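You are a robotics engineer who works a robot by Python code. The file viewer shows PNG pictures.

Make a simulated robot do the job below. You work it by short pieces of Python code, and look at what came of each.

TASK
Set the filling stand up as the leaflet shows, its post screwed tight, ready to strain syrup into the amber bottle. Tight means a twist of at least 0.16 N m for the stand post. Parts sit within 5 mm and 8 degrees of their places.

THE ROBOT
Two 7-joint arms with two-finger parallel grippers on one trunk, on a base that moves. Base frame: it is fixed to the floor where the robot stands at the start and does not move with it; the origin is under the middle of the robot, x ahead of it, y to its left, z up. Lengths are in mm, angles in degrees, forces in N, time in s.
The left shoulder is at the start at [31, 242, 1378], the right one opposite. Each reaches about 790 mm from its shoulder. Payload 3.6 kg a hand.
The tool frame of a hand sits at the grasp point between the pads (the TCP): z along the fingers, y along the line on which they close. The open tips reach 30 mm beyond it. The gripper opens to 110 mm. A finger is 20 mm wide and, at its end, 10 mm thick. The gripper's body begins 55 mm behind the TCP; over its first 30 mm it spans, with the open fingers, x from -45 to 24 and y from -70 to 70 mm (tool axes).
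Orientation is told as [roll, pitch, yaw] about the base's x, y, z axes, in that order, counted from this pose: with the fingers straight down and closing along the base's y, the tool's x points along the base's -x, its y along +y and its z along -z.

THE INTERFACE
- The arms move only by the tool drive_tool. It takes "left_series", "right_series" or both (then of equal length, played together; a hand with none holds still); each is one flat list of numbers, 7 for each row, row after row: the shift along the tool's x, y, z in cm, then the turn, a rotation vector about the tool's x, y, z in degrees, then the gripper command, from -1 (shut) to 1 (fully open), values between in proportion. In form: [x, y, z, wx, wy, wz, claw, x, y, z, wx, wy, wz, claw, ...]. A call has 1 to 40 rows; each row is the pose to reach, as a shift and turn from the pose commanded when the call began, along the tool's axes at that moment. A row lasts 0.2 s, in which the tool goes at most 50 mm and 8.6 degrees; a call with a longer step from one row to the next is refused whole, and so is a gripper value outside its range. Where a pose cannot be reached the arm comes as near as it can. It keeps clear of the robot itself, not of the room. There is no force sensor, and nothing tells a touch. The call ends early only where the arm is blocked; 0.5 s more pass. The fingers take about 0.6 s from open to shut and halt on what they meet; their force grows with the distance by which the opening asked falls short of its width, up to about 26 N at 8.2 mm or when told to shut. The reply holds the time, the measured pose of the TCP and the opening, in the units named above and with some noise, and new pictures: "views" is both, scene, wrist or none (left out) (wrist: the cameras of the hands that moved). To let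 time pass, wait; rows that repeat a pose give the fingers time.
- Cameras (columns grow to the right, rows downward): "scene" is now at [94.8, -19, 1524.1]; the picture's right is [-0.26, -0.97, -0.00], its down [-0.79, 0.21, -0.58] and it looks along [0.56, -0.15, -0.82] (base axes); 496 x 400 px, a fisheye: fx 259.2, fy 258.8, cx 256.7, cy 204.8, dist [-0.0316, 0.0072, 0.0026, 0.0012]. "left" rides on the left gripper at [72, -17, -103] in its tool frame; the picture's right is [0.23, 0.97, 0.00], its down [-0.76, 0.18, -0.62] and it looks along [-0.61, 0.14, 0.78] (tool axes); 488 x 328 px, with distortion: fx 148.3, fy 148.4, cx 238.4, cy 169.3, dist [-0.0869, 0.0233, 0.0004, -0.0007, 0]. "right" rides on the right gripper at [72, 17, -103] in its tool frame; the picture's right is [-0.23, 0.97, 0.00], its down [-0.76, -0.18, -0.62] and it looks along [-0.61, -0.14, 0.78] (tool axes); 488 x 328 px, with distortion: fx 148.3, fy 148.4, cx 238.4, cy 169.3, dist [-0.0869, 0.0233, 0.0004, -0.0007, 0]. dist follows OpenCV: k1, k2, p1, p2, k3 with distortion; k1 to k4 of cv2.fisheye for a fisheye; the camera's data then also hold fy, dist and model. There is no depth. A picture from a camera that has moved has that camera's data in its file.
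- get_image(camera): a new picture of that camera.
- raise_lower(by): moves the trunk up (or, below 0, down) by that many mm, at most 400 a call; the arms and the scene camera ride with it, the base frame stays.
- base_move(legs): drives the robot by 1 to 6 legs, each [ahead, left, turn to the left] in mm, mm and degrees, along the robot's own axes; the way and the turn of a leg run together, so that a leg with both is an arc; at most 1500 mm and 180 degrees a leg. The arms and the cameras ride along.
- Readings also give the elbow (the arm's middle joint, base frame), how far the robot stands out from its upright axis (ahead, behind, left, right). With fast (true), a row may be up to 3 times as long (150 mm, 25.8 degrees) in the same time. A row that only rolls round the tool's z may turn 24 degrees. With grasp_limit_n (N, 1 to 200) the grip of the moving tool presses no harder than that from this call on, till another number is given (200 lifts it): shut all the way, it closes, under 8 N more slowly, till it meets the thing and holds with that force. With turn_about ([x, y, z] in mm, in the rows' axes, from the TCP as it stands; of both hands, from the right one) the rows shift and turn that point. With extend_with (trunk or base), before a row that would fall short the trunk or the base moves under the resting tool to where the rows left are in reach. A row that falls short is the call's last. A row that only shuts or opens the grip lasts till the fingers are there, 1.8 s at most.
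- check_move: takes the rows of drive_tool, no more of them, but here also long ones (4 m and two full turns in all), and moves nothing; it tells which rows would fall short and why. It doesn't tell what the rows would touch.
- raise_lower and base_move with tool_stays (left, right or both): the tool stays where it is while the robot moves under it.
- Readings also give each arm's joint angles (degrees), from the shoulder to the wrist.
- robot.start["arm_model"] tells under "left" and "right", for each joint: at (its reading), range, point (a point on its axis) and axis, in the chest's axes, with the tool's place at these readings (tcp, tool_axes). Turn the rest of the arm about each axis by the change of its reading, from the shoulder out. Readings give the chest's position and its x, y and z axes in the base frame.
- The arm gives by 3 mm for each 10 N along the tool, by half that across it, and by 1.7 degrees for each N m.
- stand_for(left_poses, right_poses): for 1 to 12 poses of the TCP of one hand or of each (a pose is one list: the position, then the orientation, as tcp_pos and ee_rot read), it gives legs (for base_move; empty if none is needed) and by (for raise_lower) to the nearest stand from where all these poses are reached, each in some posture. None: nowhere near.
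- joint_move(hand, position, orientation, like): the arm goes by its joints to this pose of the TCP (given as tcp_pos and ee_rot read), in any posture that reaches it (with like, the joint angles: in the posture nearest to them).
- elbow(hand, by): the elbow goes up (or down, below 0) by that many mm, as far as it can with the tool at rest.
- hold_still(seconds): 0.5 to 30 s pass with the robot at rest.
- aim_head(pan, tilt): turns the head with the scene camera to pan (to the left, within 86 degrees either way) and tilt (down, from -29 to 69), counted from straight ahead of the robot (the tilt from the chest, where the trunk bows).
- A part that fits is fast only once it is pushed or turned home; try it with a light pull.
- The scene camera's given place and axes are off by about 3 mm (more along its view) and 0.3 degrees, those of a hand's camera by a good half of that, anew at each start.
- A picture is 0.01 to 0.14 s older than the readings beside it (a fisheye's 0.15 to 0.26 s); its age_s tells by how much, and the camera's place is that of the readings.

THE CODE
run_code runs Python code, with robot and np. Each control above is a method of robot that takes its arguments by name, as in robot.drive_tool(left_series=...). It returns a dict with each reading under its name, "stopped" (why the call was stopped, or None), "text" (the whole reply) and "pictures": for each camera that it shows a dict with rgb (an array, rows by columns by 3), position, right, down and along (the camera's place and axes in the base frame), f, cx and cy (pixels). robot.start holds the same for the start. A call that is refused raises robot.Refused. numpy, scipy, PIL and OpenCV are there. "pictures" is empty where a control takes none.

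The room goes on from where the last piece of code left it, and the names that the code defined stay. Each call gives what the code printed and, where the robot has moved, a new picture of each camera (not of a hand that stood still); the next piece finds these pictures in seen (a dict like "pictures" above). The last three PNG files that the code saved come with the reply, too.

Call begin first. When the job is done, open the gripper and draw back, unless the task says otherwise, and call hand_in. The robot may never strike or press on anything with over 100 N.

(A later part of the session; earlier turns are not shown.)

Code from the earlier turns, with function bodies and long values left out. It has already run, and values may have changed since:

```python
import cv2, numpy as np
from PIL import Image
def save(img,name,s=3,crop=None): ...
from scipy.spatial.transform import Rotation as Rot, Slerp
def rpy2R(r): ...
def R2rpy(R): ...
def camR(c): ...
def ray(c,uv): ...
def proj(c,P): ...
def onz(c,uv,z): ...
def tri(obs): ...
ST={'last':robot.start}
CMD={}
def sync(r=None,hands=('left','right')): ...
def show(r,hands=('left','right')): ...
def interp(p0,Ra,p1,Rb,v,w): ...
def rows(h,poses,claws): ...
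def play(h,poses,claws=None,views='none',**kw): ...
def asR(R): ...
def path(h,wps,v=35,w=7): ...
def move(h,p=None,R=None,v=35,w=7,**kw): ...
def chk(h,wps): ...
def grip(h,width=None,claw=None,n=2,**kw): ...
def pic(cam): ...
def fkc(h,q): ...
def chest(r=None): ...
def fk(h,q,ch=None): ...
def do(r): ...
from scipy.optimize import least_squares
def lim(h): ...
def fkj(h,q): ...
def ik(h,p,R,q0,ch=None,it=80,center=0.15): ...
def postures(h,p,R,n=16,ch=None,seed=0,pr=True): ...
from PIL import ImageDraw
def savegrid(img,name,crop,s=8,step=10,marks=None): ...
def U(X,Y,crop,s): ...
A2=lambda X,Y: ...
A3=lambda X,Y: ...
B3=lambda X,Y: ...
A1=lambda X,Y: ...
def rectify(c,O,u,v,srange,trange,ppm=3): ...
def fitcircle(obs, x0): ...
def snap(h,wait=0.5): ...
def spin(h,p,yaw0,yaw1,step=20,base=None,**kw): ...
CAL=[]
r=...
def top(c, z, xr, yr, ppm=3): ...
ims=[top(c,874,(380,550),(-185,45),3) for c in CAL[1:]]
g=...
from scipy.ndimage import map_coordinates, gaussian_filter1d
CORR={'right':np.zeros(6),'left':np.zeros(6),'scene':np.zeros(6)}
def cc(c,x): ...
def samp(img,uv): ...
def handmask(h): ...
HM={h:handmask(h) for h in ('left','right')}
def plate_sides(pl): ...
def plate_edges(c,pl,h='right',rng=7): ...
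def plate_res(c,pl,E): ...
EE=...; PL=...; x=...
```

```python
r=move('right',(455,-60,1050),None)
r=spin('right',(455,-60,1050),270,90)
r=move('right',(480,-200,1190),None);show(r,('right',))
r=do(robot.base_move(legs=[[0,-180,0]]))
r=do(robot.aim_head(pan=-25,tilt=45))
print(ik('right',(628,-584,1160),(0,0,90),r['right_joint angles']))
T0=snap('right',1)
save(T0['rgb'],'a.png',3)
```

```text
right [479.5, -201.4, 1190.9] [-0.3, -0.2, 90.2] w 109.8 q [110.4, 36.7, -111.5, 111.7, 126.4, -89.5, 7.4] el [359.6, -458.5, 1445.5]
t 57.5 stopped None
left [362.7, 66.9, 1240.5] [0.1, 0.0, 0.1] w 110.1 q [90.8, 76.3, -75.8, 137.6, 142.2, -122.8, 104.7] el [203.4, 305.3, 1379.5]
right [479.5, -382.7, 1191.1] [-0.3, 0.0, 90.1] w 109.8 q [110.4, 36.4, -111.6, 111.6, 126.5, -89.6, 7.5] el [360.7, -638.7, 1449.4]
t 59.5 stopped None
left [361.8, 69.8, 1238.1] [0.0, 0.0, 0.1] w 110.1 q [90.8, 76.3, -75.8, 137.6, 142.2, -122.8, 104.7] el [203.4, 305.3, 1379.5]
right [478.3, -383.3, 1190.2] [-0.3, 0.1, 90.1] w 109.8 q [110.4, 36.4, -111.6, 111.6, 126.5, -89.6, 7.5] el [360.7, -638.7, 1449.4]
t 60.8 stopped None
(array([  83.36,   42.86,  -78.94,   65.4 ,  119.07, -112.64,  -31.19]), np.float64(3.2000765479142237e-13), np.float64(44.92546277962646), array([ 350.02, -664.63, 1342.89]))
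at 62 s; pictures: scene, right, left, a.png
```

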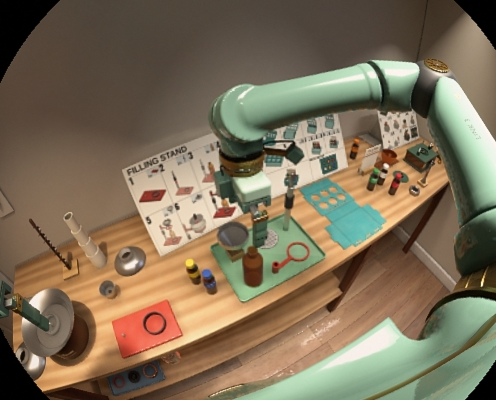

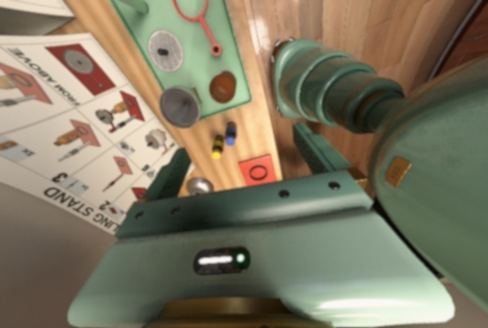

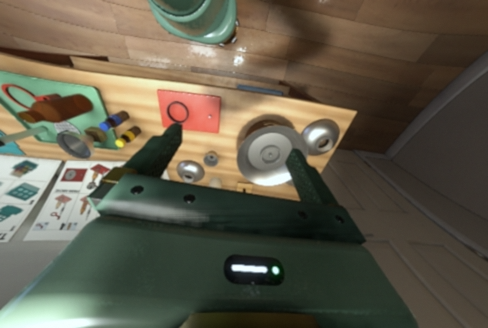

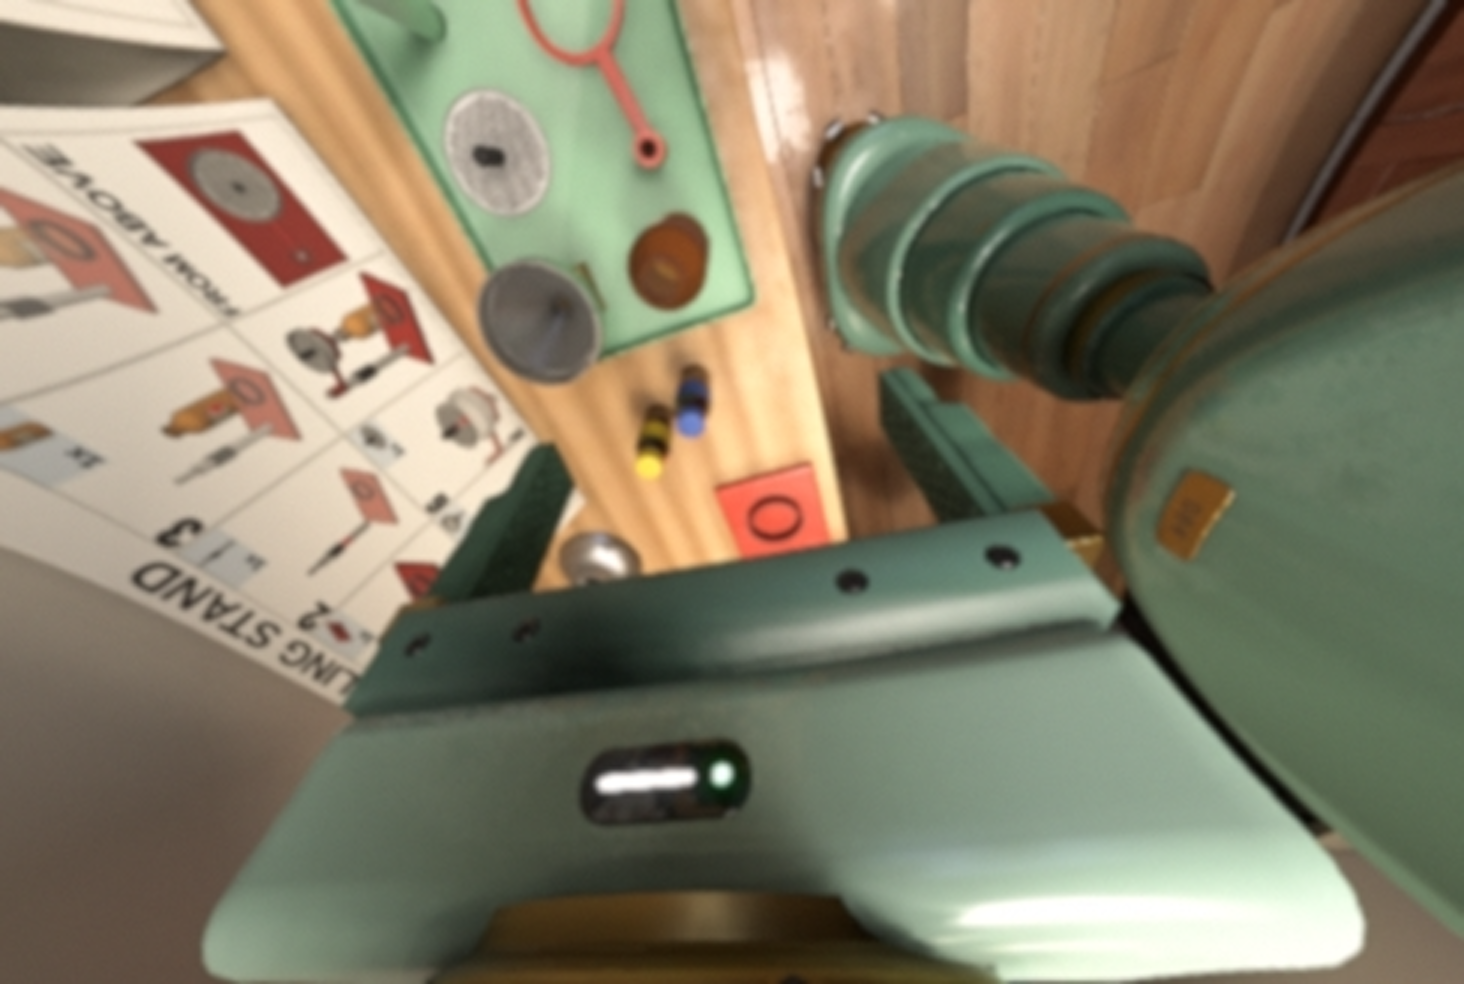

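```python
r=move('right',(628,-584,1180),(0,0,90))
r=move('right',(628,-584,1160),None)
PV=[]
r=spin('right',(628,-584,1160),90,0);PV.append(snap('right',1.5));show(r,('right',))
for y in (90,180):
    r=spin('right',(628,-584,1160),y-90,y);PV.append(snap('right',1.5));show(r,('right',))
r=spin('right',(628,-584,1160),180,220);PV.append(snap('right',1.5));show(r,('right',))
cr=(190,50,290,170)
for i,c in enumerate(PV): savegrid(c['rgb'],f't{i}.png',cr,7); print(c['tcp'],c['rot'])
def tile(names,out,cols=2):
    ims=[np.array(Image.open(n)) for n in names]
    while len(ims)%cols: ims.append(ims[0]*0)
    Image.fromarray(np.vstack([np.hstack(ims[i:i+cols]) for i in range(0,len(ims),cols)])).save(out)
tile(['t0.png','t1.png'],'a.png');tile(['t2.png','t3.png'],'b.png')
save(PV[0]['rgb'],'c.png',3)
```

```text
right [628.1, -582.8, 1159.0] [-0.1, -0.1, -0.2] w 109.8 q [105.3, 40.0, -120.5, 65.8, 134.9, -89.1, 47.2] el [356.5, -656.6, 1417.3]
t 66.3 stopped None
right [628.3, -583.0, 1159.4] [0.3, -0.1, 90.3] w 109.8 q [95.6, 42.4, -102.5, 64.9, 127.3, -99.0, -38.1] el [352.5, -665.0, 1388.3]
t 69.3 stopped None
right [628.5, -582.8, 1159.3] [0.1, -0.1, 179.9] w 109.8 q [89.3, 43.0, -89.6, 65.2, 122.8, -106.8, -123.6] el [352.1, -666.2, 1362.1]
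t 72.3 stopped None
right [629.5, -583.1, 1160.1] [0.0, -0.2, -140.2] w 109.8 q [85.2, 42.7, -82.0, 65.1, 120.3, -111.2, -161.7] el [352.0, -664.1, 1346.8]
t 74.7 stopped None
[ 628.6 -582.9 1159.4] [-0.1  0.  -0.1]
[ 628.3 -583.1 1159.2] [ 0.2 -0.2 90. ]
[ 629.4 -582.9 1160.6] [  0.   -0.1 179.8]
[ 629.1 -582.7 1160.7] [   0.    -0.2 -140.2]
at 76 s; pictures: scene, right, a.png, b.png, c.png
```

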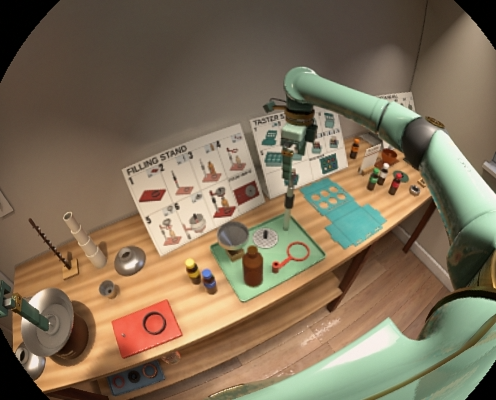

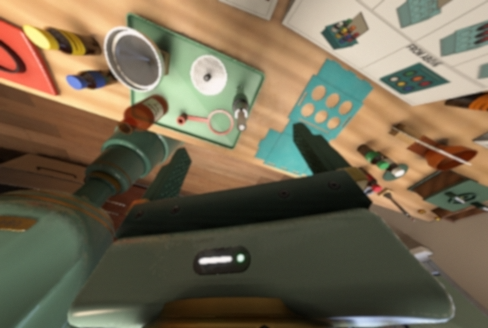

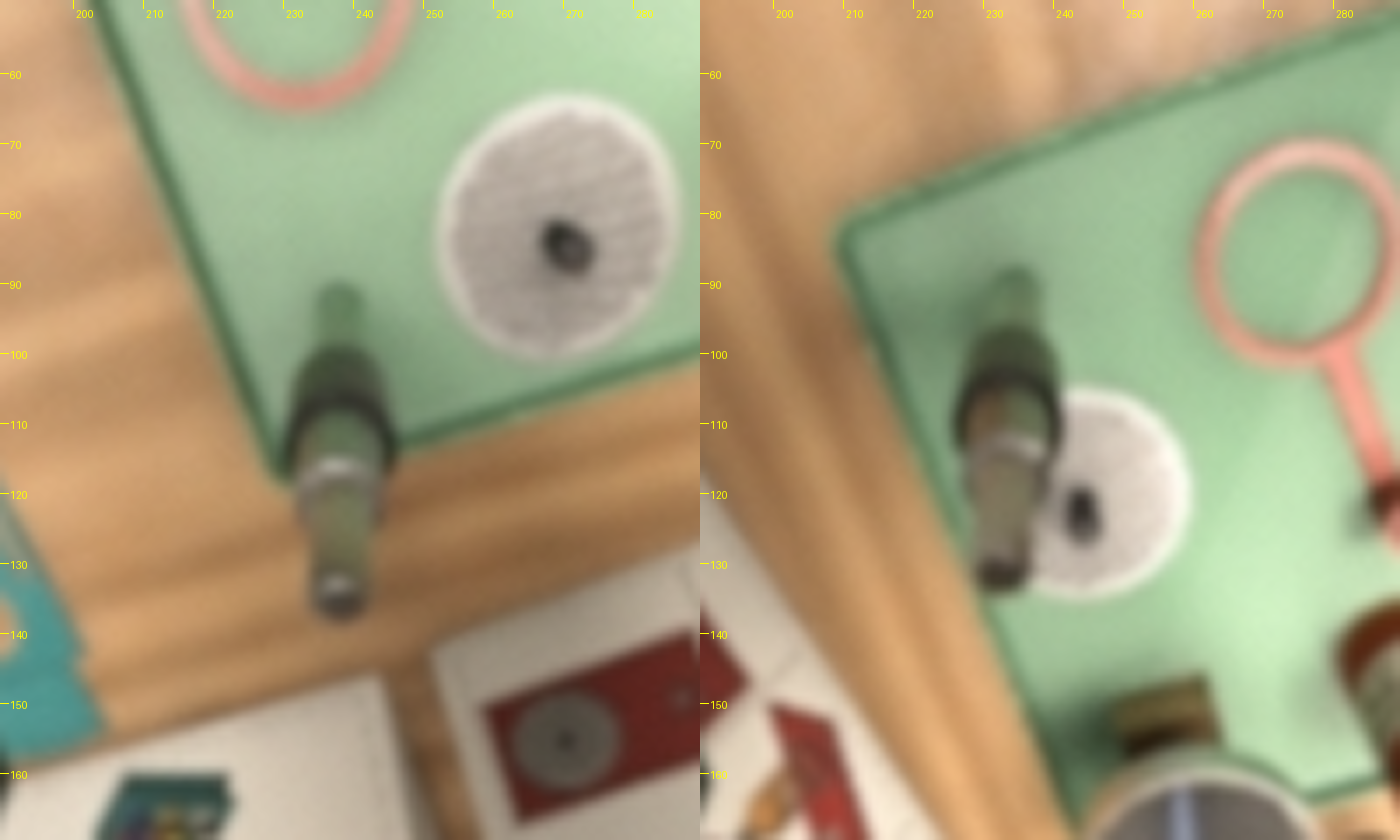

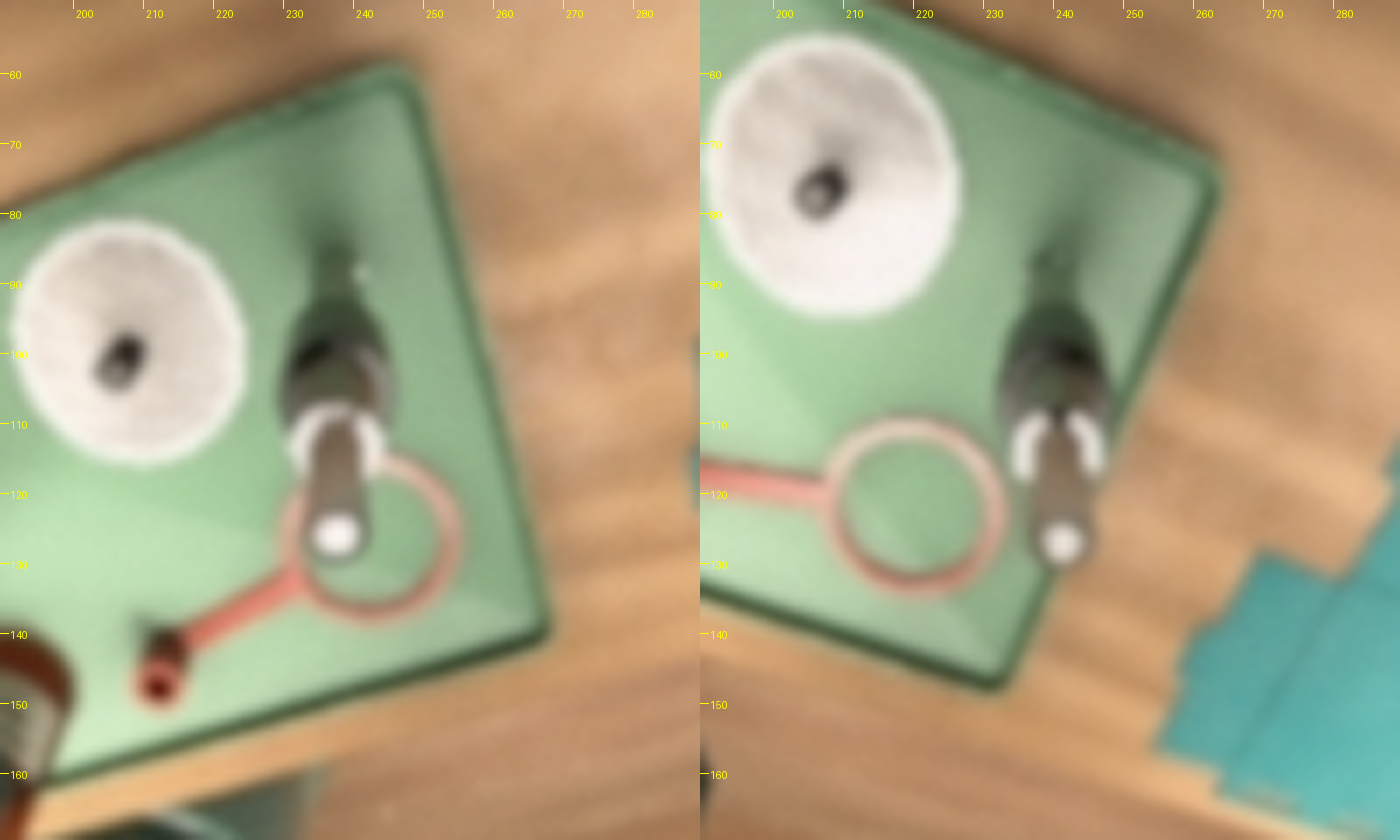

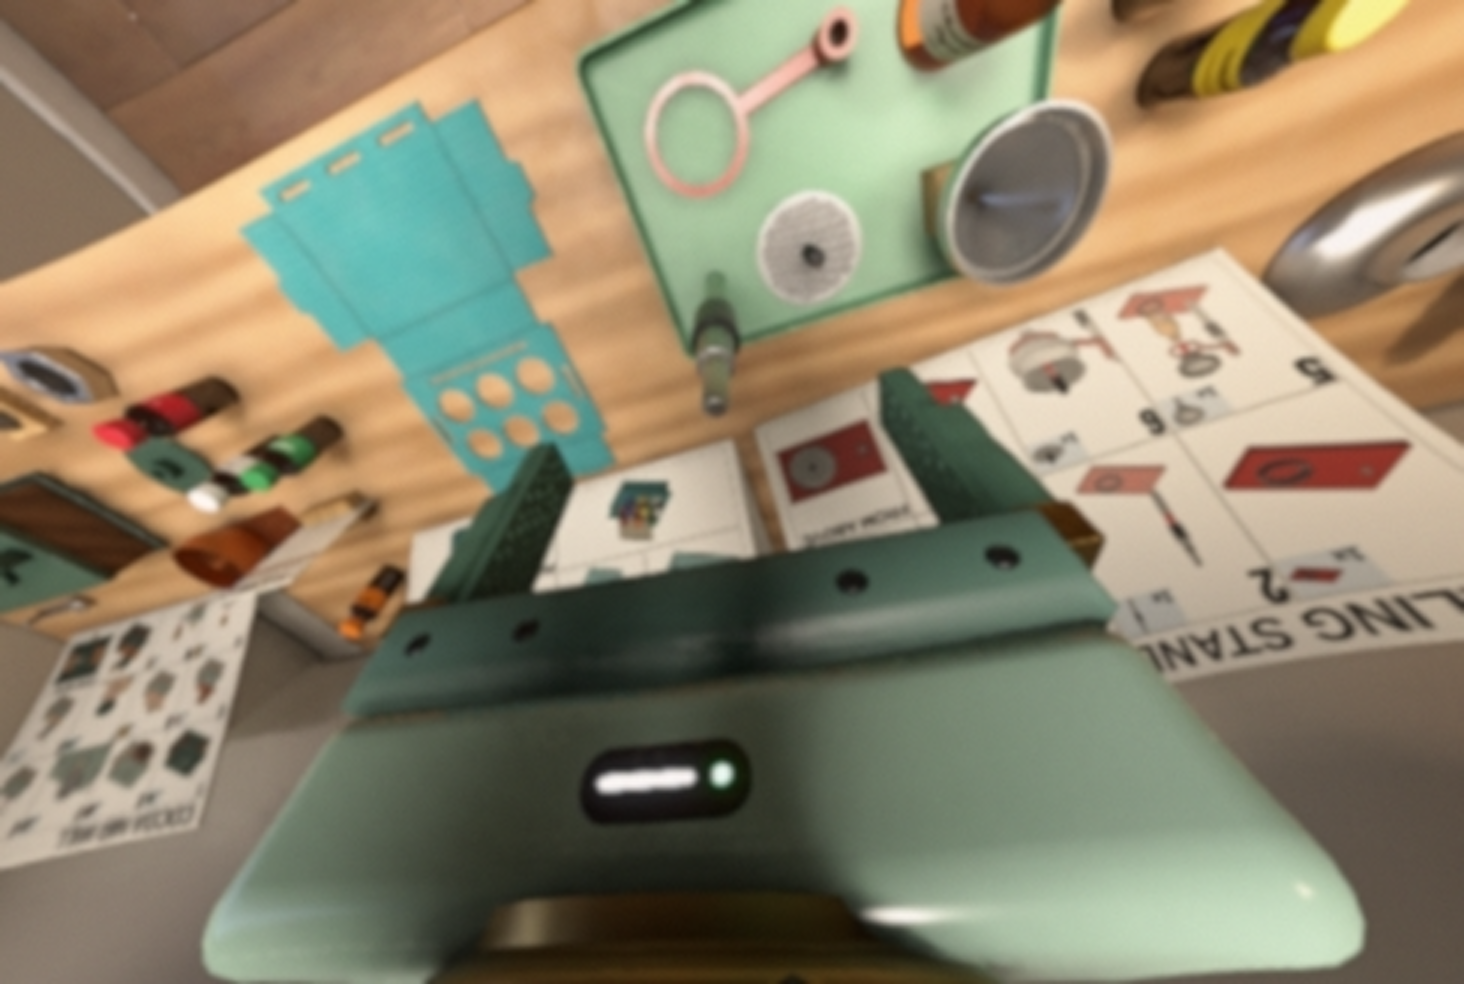

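```python
def T(i,X,Y): return U(X-(700 if i%2 else 0),Y,(190,50),7)
pin=[T(0,339,594),T(1,1003,566),T(2,337,537),T(3,1062,542)]
print('pin',tri(list(zip(PV,pin))))
sh=[T(0,339,490),T(1,1007,468),T(2,337,446),T(3,1058,450)]
print('shoulder',tri(list(zip(PV,sh))))
gt=[T(0,340,447),T(1,1009,424),T(2,336,398),T(3,1055,400)]
print('grip top',tri(list(zip(PV,gt))))
kn=[T(0,572,252),T(1,1084,528),T(2,115,372),T(3,816,200)]
print('knob',tri(list(zip(PV,kn))))
dc=[(PV[0],[T(0,*p) for p in [(437,240),(566,94),(680,210),(548,360)]]),(PV[2],[T(2,*p) for p in [(12,330),(122,219),(248,350),(142,465)]]),(PV[3],[T(3,*p) for p in [(706,170),(825,34),(961,190),(840,318)]])]
print('disc',fitcircle(dc,[623,-507,870,40]))
print('sleeve top',tri([(PV[0],A1(838,35)),(PV[2],T(2,159,688)),(T0,A1(648,149))]))
rg=[(PV[0],[A1(*p) for p in [(645,135),(695,70),(750,130),(698,197)]]),(PV[1],[T(1,*p) for p in [(1197,260),(1308,138),(1290,366)]]),(PV[3],[T(3,*p) for p in [(824,500),(910,418),(1006,510),(918,595)]]),(PV[2],[T(2,*p) for p in [(463,535),(372,620)]])]
print('ring outer',fitcircle(rg,[528,-575,870,33]))
def cyl(c,xy,z,r,n=24):
    a=np.linspace(0,2*np.pi,n,endpoint=False);return proj(c,np.c_[xy[0]+r*np.cos(a),xy[1]+r*np.sin(a),np.full(n,z)])
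sc4=pic('scene')
savegrid(sc4['rgb'],'a.png',(205,150,335,310),8)
```

```text
pin (array([ 633.34, -583.86, 1095.06]), [1.59, 1.13, 0.71, 0.83])
shoulder (array([ 633.08, -583.91, 1045.12]), [1.48, 1.4, 0.73, 0.73])
grip top (array([ 633.93, -583.62, 1012.47]), [1.43, 0.99, 0.54, 0.87])
knob (array([ 627.12, -503.99,  888.71]), [1.35, 0.84, 0.8, 1.02])
disc (array([ 626.48, -502.79,  852.19,   43.72]), np.float64(3.02092165102426))
sleeve top (array([ 506.5 , -478.98,  894.56]), [1.4, 0.75, 0.38])
ring outer (array([ 532.84, -574.  ,  857.5 ,   37.24]), np.float64(2.7182477027844882))
at 76 s; pictures: a.png
```

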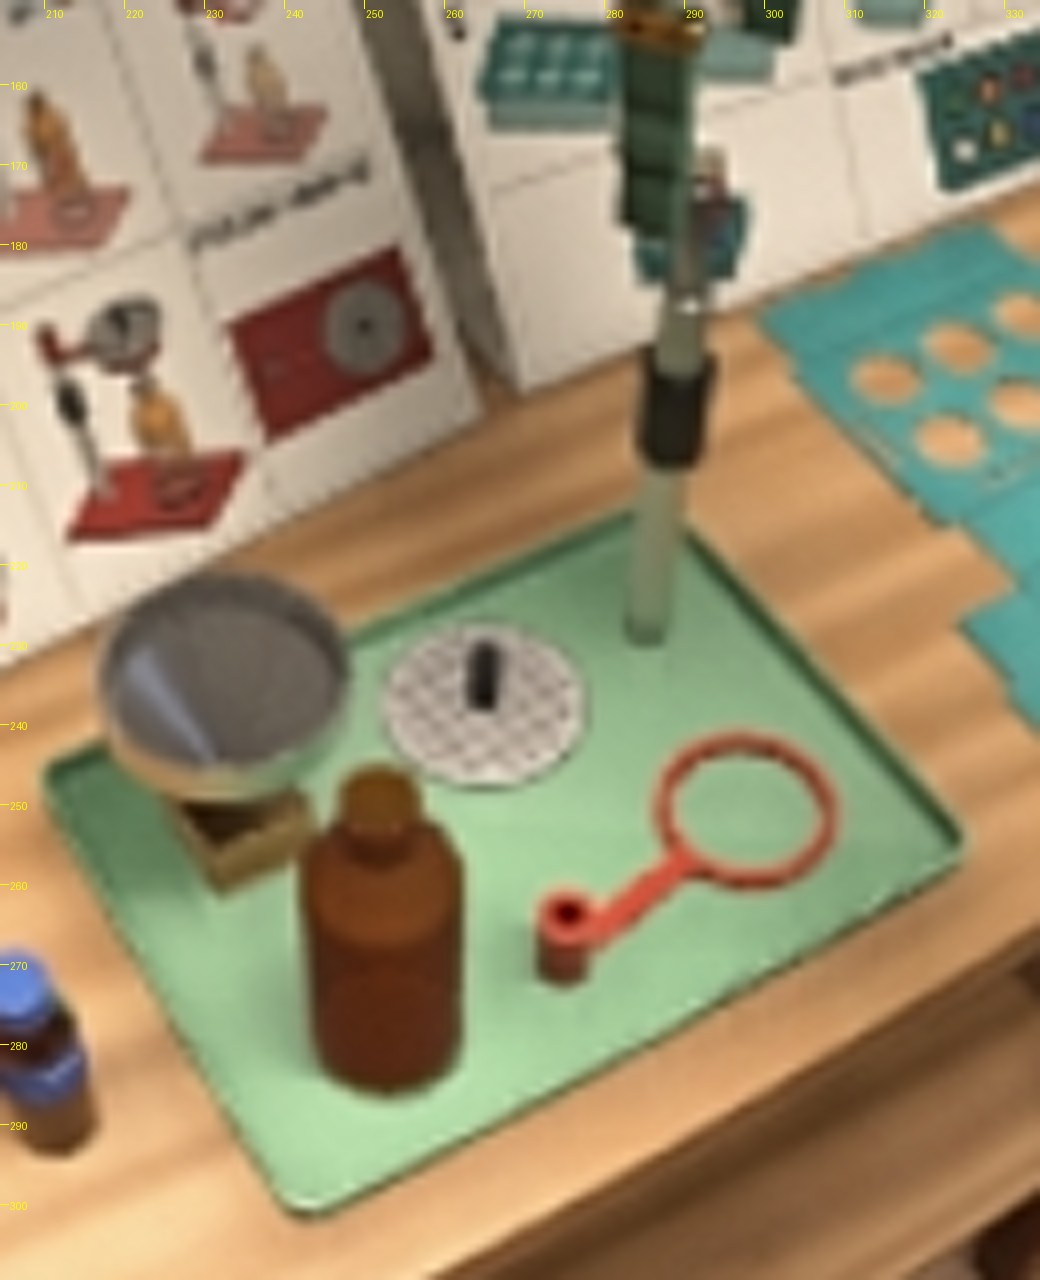

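```python
r=spin('right',(628,-584,1160),220,90)
r=move('right',(560,-720,1170),None)
CV=[]
for p,o in [((560,-780,1100),(0,0,90)),((560,-790,990),(0,0,90)),((560,-790,990),(0,0,0)),((540,-790,1010),(0,-20,0)),((560,-800,990),(0,0,90)),((540,-800,990),(0,0,180)),((560,-770,1080),(0,0,180))]:
    q,e,m,el=ik('right',p,o,ST['last']['right_joint angles'])
    if e>1: print('skip',p,e);continue
    r=move('right',p,o);CV.append(snap('right',1.8));print(CV[-1]['tcp'],CV[-1]['rot'])
ims=[top(c,860,(440,800),(-960,-640),1.3) for c in CV+[PV[0]]]
while len(ims)%4: ims.append(ims[0]*0)
Image.fromarray(np.vstack([np.hstack(ims[i:i+4]) for i in range(0,len(ims),4)])).save('a.png')
```

```text
[ 558.7 -780.3 1099.7] [-0.1 -0.1 90. ]
[ 561.6 -789.5  990.7] [-0.1 -0.1 90. ]
[ 561.6 -789.9  990.7] [ 0.   0.1 -0.1]
[ 540.4 -788.9 1009.5] [  0.1 -19.9  -0.2]
[ 561.1 -799.3  989.9] [-0.1 -0.1 89.9]
[ 539.1 -799.3  991.2] [  -0.2    0.  -180. ]
[ 559.2 -769.4 1081.6] [  -0.2    0.  -180. ]
at 107 s; pictures: scene, right, a.png
```

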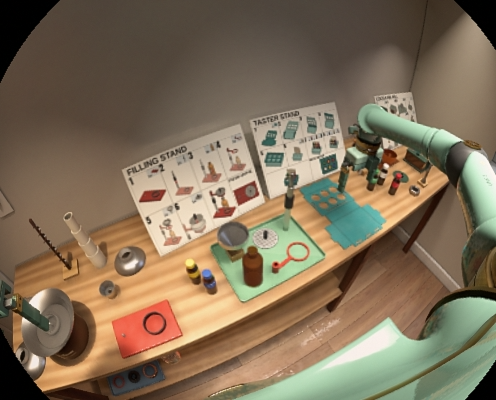

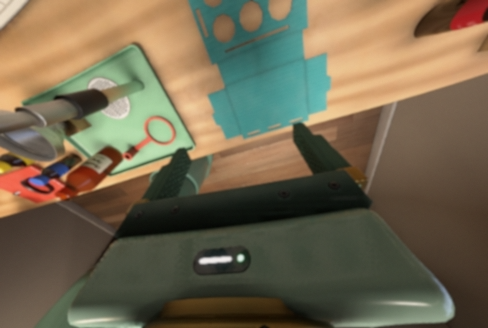

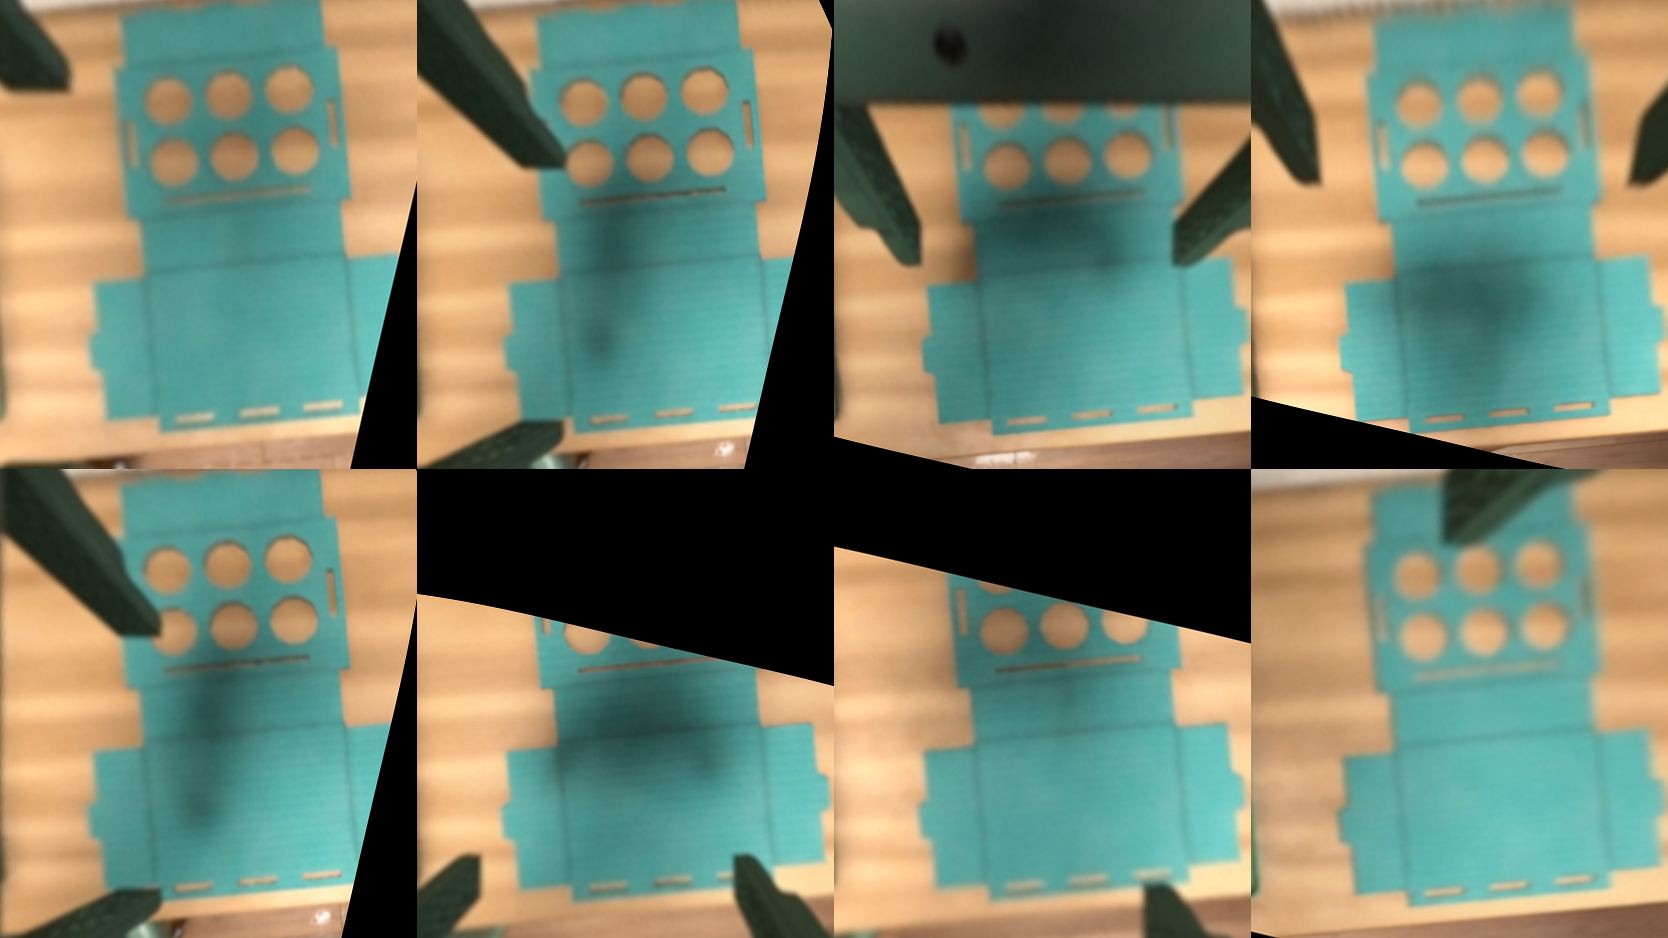

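```python
feat_px=[(1419,104),(1479,99),(1539,93),(1425,165),(1485,160),(1545,154),(1345,285),(1392,280),(1392,220),(1595,260),(1648,258),(1357,420),(1410,428),(1445,418),(1510,412),(1575,406),(1608,410),(1590,203)]
FP=np.array([(800-Y/1.3,-640-(X-1251)/1.3) for X,Y in feat_px])
def patch(c,P,z,half,h,ppm=2):
    g=np.arange(-half,half+.01,1/ppm);X,Y=np.meshgrid(g,g,indexing='ij')
    Q=np.c_[P[0]+X.ravel(),P[1]+Y.ravel(),np.full(X.size,z)]
    if ((Q-c['position'])@c['along']).min()<20: return None
    uv=proj(c,Q);H,W=c['rgb'].shape[:2]
    if uv.min()<1 or uv[:,0].max()>W-2 or uv[:,1].max()>H-2: return None
    if h in HM and HM[h][uv[:,1].astype(int),uv[:,0].astype(int)].any(): return None
    uv=uv.reshape(len(g),len(g),2).astype(np.float32)
    col=cv2.remap(c['rgb'].astype(np.float32),uv[...,0],uv[...,1],cv2.INTER_CUBIC)
    return ((col[...,0]-col[...,2])/(col[...,0]+col[...,2]+1)).astype(np.float32)
def match(T_,I_,ppm=2):
    m=cv2.matchTemplate(I_,T_,cv2.TM_CCOEFF_NORMED);i,j=np.unravel_index(m.argmax(),m.shape)
    if i in(0,m.shape[0]-1) or j in(0,m.shape[1]-1): return None,0
    di=(m[i-1,j]-m[i+1,j])/(2*(m[i-1,j]-2*m[i,j]+m[i+1,j]));dj=(m[i,j-1]-m[i,j+1])/(2*(m[i,j-1]-2*m[i,j]+m[i,j+1]))
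    return np.array([i+di-(m.shape[0]-1)/2,j+dj-(m.shape[1]-1)/2])/ppm,m[i,j]
def calib(views,ref,h,x=np.zeros(6),zc=860.):
  for it in range(2):
    obs=[]
    for k,P in enumerate(FP):
        T_=patch(cc(ref,x),P,zc,21,'none')
        if T_ is None: continue
        for vi,c in enumerate(views):
            I_=patch(cc(c,x),P,zc,27,h)
            if I_ is None: continue
            d,sc=match(T_,I_)
            if sc>0.9: obs.append((vi,k,proj(cc(c,x),np.r_[P+d,zc])))
    def res(v):
        cs=[cc(c,v[:6]) for c in views];pts={}
        for vi,k,uv in obs: pts.setdefault(k,[]).append(onz(cs[vi],uv,v[6])[:2])
        return np.r_[np.concatenate([(np.array(p)-np.mean(p,0)).ravel() for p in pts.values()])/.4,v[:3]/1.7,v[3:6]/.17]
    s=least_squares(res,np.r_[x,zc],loss='soft_l1');x=s.x[:6];zc=s.x[6]
    print(len(obs),x,zc,'rms',np.std(s.fun)*.4,'before',np.std(res(np.r_[np.zeros(6),zc]))*.4,'sd',np.sqrt(np.diag(np.linalg.inv(s.jac.T@s.jac))))
  return x,zc,obs
x,zc,obs=calib(CV+PV,CV[3],'right')
for nm,pts in [('pin',pin),('sh',sh),('gt',gt),('kn',kn)]:
    print(nm,tri([(cc(c,x),p) for c,p in zip(PV,pts)]))
print('disc',fitcircle([(cc(c,x),p) for c,p in dc],[623,-507,870,40]))
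print('ring',fitcircle([(cc(c,x),p) for c,p in rg],[528,-575,870,33]))
```

```text
84 [ 0.39  1.92 -4.44 -0.41  0.26 -0.01] 864.2540966242963 rms 0.4365428333996846 before 2.1631947739675907 sd [0.23 0.44 0.43 0.05 0.04 0.03 0.5 ]
89 [ 0.25  1.93 -4.45 -0.41  0.29 -0.01] 864.2811330467963 rms 0.4345898850880281 before 2.402378578247698 sd [0.22 0.44 0.39 0.04 0.03 0.03 0.49]
pin (array([ 633.19, -584.03, 1100.08]), [0.57, 0.6, 0.2, 0.08])
sh (array([ 632.89, -584.11, 1051.08]), [0.65, 0.73, 0.01, 0.22])
gt (array([ 633.7 , -583.83, 1019.29]), [0.44, 0.47, 0.19, 0.11])
kn (array([ 626.6 , -505.66,  900.54]), [0.42, 0.32, 0.32, 0.28])
disc (array([ 626.41, -505.05,  865.6 ,   42.82]), np.float64(0.915685404338916))
ring (array([ 534.89, -574.64,  871.91,   36.39]), np.float64(1.7623856357781094))
at 107 s; pictures: none, as the robot has not moved
```

```python
CORR['right']=x.copy()
def C(c,h='right'): return cc(c,CORR[h])
def side(c,xy,zr,half=30,ppm=4,label=True):
    d=np.array([xy[0],xy[1],0.])-c['position']*[1,1,0];d/=np.linalg.norm(d);u=np.array([d[1],-d[0],0])
    im=rectify(c,(xy[0],xy[1],0),u,(0,0,1),(-half,half),zr,ppm)
    I=Image.fromarray(im);D=ImageDraw.Draw(I)
    if label:
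        for z in range(int(np.ceil(zr[0]/10))*10,int(zr[1]),10):
            Y=(zr[1]-z)*ppm;D.line([(0,Y),(6,Y)],fill=(255,255,0));D.text((8,Y-5),str(z),fill=(255,255,0))
        for s in range(-int(half//10)*10,int(half)+1,10):
            X=(s+half)*ppm;D.line([(X,0),(X,14 if s==0 else 6)],fill=(255,255,0));D.line([(X,im.shape[0]-(14 if s==0 else 6)),(X,im.shape[0])],fill=(255,255,0))
    return np.array(I)
POST=np.array([633.2,-584.0])
ims=[side(C(c),POST,(850,1115),35,4) for c in (CV[6],CV[5],CV[3],CV[2])]+[side(sc4,POST,(850,1115),35,4)]
Image.fromarray(np.hstack(ims)).save('a.png')
```

```text
at 107 s; pictures: a.png
```

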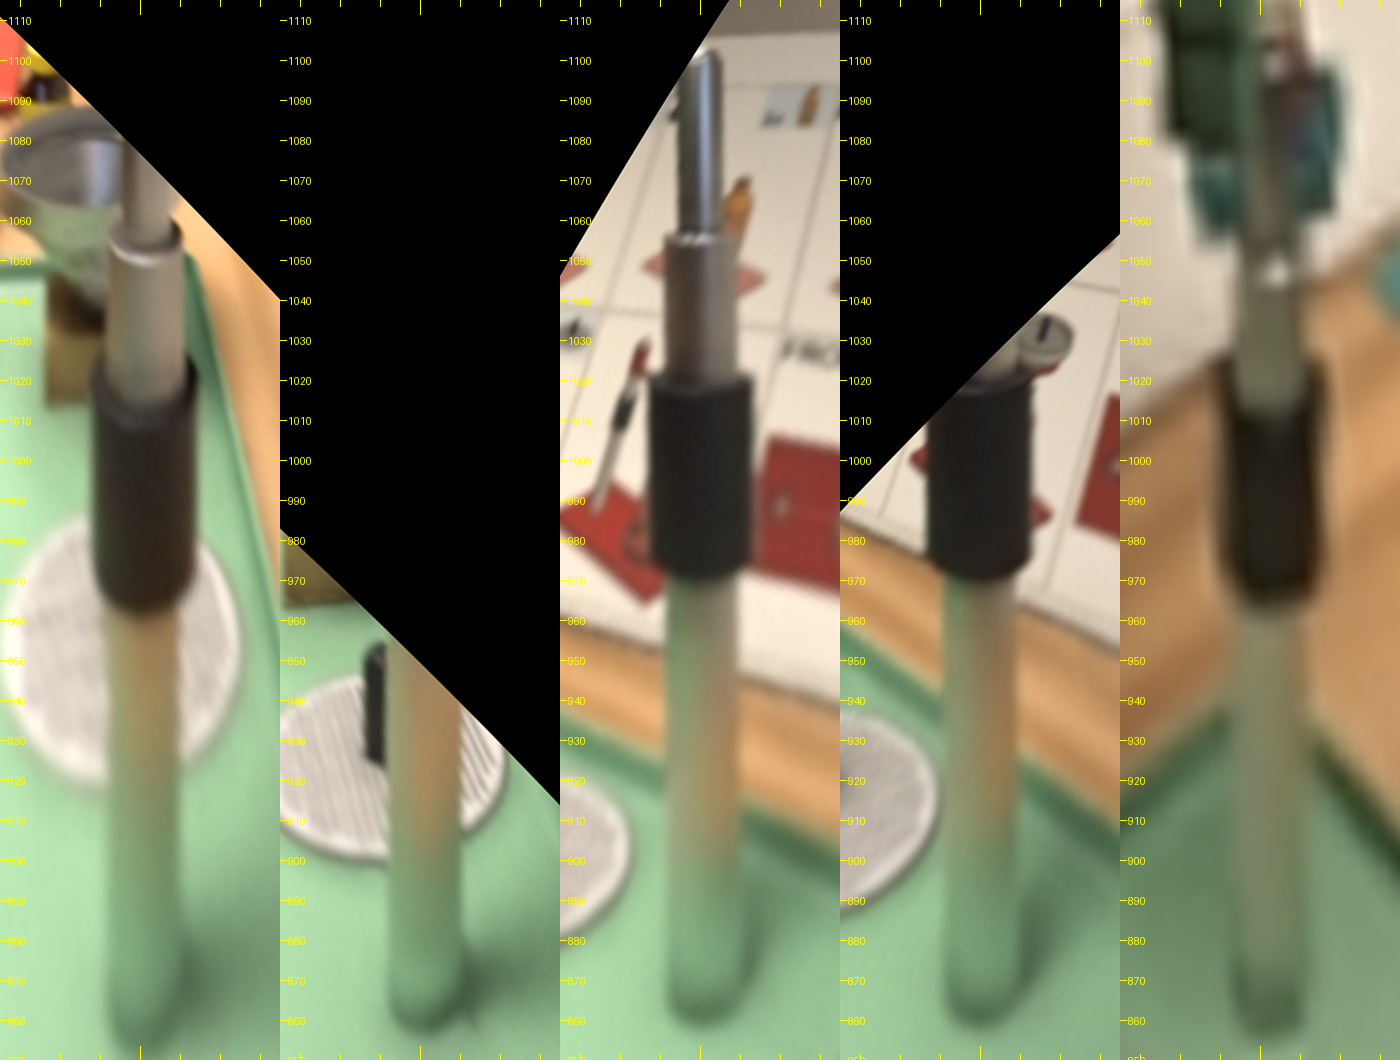

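```python
def meas(h,wait=0.8):
    r=robot.hold_still(seconds=wait);ST['last']=r
    return np.array(r[h+'_tcp_pos']),rpy2R(r[h+'_ee_rot'])
def settle(h,p,R,n=3,tol=0.35,rtol=0.15,axes=(1,1,1),pr=True):
    p=np.array(p,float);R=asR(R)
    for i in range(n+1):
        pm,Rm=meas(h,1.0);e=(p-pm)*axes;er=Rot.from_matrix(R@Rm.T).as_rotvec()
        if (np.abs(e).max()<tol and np.degrees(np.abs(er).max())<rtol) or i==n: break
        assert np.linalg.norm(e)<8 and np.degrees(np.linalg.norm(er))<3,(e,er)
        pc,Rc=CMD[h];play(h,[(pc+e,Rot.from_rotvec(er).as_matrix()@Rc)])
    if pr: print('settled',pm,R2rpy(Rm),'w',ST['last'][h+'_width'],'q',ST['last'][h+'_joint angles'])
    return pm,Rm
r=move('right',(560,-760,1170),(0,0,180))
r=spin('right',(560,-760,1170),180,90)
r=move('right',(*POST,1170),None)
grip('right',50,n=3)
r=move('right',(*POST,1140),None)
settle('right',(*POST,1140),(0,0,90))
r=move('right',(*POST,1056),None,v=15)
settle('right',(*POST,1056),(0,0,90))
G0=snap('right')
c=C(G0)
savegrid(c['rgb'],'a.png',(160,50,330,230),6,marks=np.vstack([cyl(c,POST,1056,9),cyl(c,POST,1021,13),cyl(c,POST,866,9),cyl(c,POST,1100,5.5)]))
```

```text
settled [ 633.  -583.9 1139.8] [ 0.  0. 90.] w 49.8 q [92.3, 41.0, -102.1, 62.3, 124.9, -95.6, -40.4]
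settled [ 633.9 -583.6 1056.5] [ 0.  0. 90.] w 49.8 q [83.5, 37.4, -103.3, 55.3, 119.7, -84.6, -47.7]
at 125 s; pictures: scene, right, a.png
```

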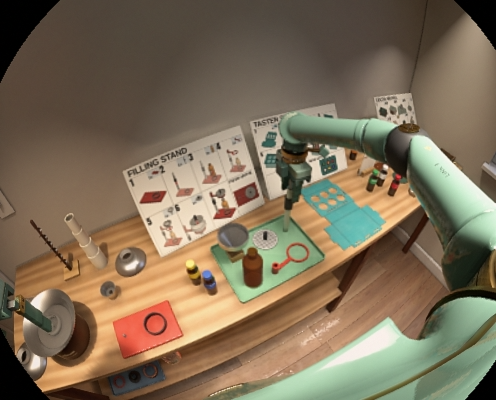

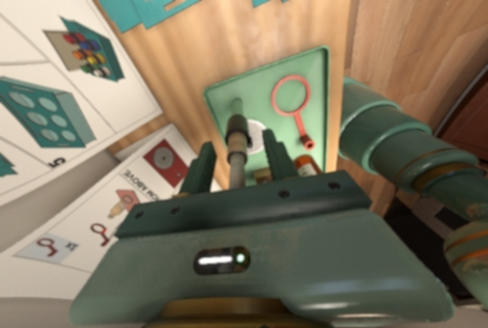

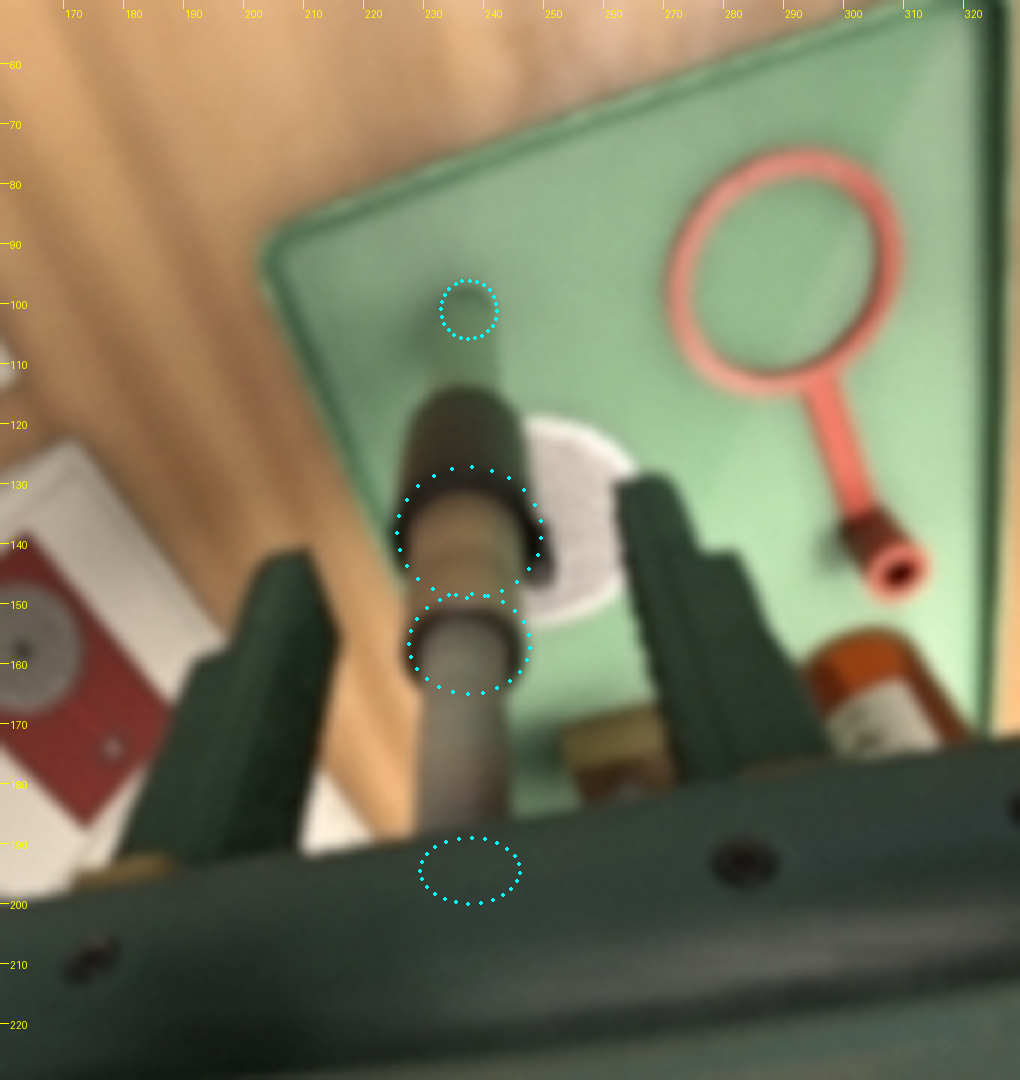

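```python
def spinrel(h,deg,step=15,dz=0,**kw):
    p,R=CMD[h];n=int(np.ceil(abs(deg)/step))
    return play(h,[(p+[0,0,dz*i/n],R@Rot.from_euler('z',-deg*i/n,degrees=True).as_matrix()) for i in range(1,n+1)],**kw)
spinrel('right',-90);G1=snap('right',1.5);print(G1['tcp'],G1['rot'])
spinrel('right',180);G2=snap('right',1.5);print(G2['tcp'],G2['rot'])
ims=[side(C(c),POST,(960,1110),25,7) for c in (G0,G1,G2)]
for im in ims:
    for s in (-13,-9,-5.5,5.5,9,13): im[::6,int(round((25+s)*7))]=(0,255,255)
Image.fromarray(np.hstack(ims)).save('a.png')
```

```text
[ 633.5 -583.5 1056.5] [-0.1  0.   0. ]
[ 633.  -583.  1056.3] [  0.2  -0.1 179.9]
at 132 s; pictures: scene, right, a.png
```

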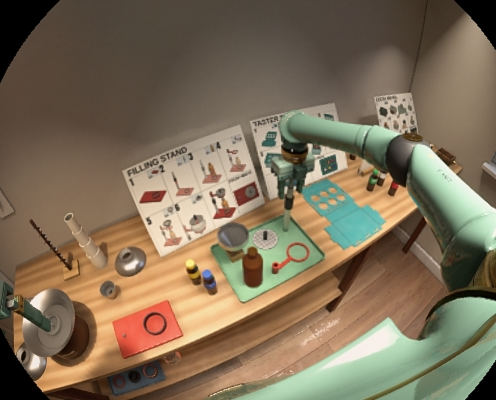

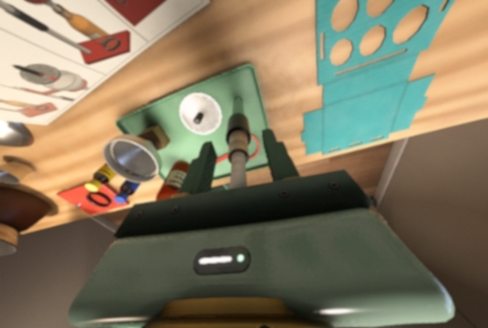

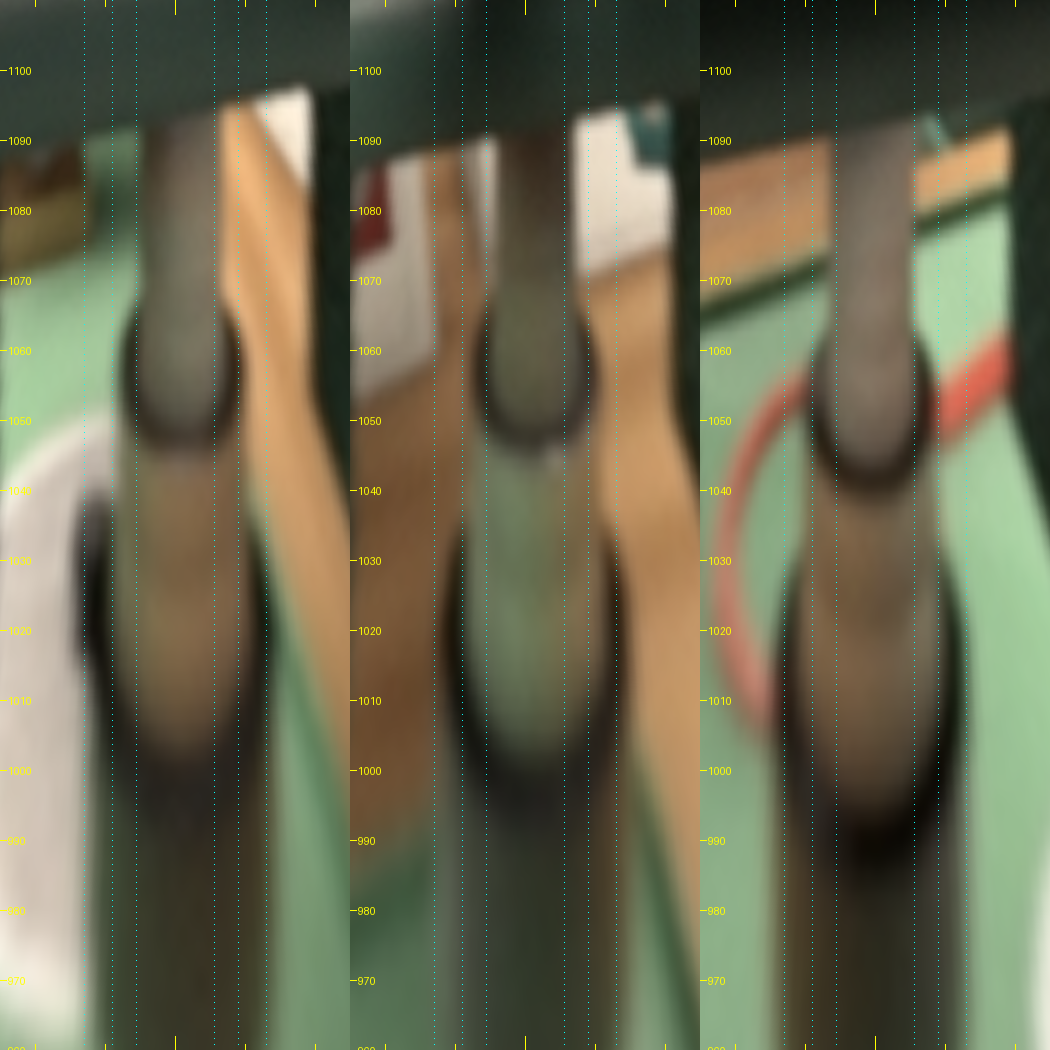

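```python
for c in (G0,G1,G2)+tuple(PV)+tuple(CV):
    R=rpy2R(c['rot']);print(R.T@(c['position']-c['tcp']),R.T@c['along']*100,c['age_s'])
for i,c in enumerate((G0,G1,G2)): savegrid(c['rgb'],f't{i}.png',(215,105,260,195),11,5)
tile(['t0.png','t1.png','t2.png'],'a.png',3)
```

```text
[  72.4   16.9 -104.3] [-60.95 -14.05  78.02] 0.029
[  74.1    15.12 -104.43] [-60.8  -14.18  78.12] 0.049
[  73.35   18.34 -104.76] [-60.77 -14.31  78.12] 0.045
[  74.23   16.29 -104.63] [-60.81 -14.23  78.1 ] 0.024
[  71.73   16.97 -105.29] [-60.61 -14.17  78.27] 0.038
[  71.48   16.55 -103.22] [-60.68 -14.15  78.21] 0.035
[  71.39   15.27 -103.25] [-60.58 -14.18  78.29] 0.033
[  71.72   15.52 -105.45] [-60.4  -13.9   78.48] 0.027
[  71.42   18.42 -104.16] [-60.55 -14.13  78.32] 0.04
[  73.91   17.07 -104.07] [-60.68 -14.24  78.2 ] 0.035
[  71.49   15.52 -104.66] [-60.56 -14.46  78.26] 0.049
[  73.65   16.99 -104.56] [-60.89 -13.96  78.08] 0.027
[  73.5    16.83 -104.86] [-60.68 -13.86  78.27] 0.022
[  73.1    16.34 -104.16] [-60.84 -14.03  78.11] 0.036
at 132 s; pictures: t1.png, t2.png, a.png
```

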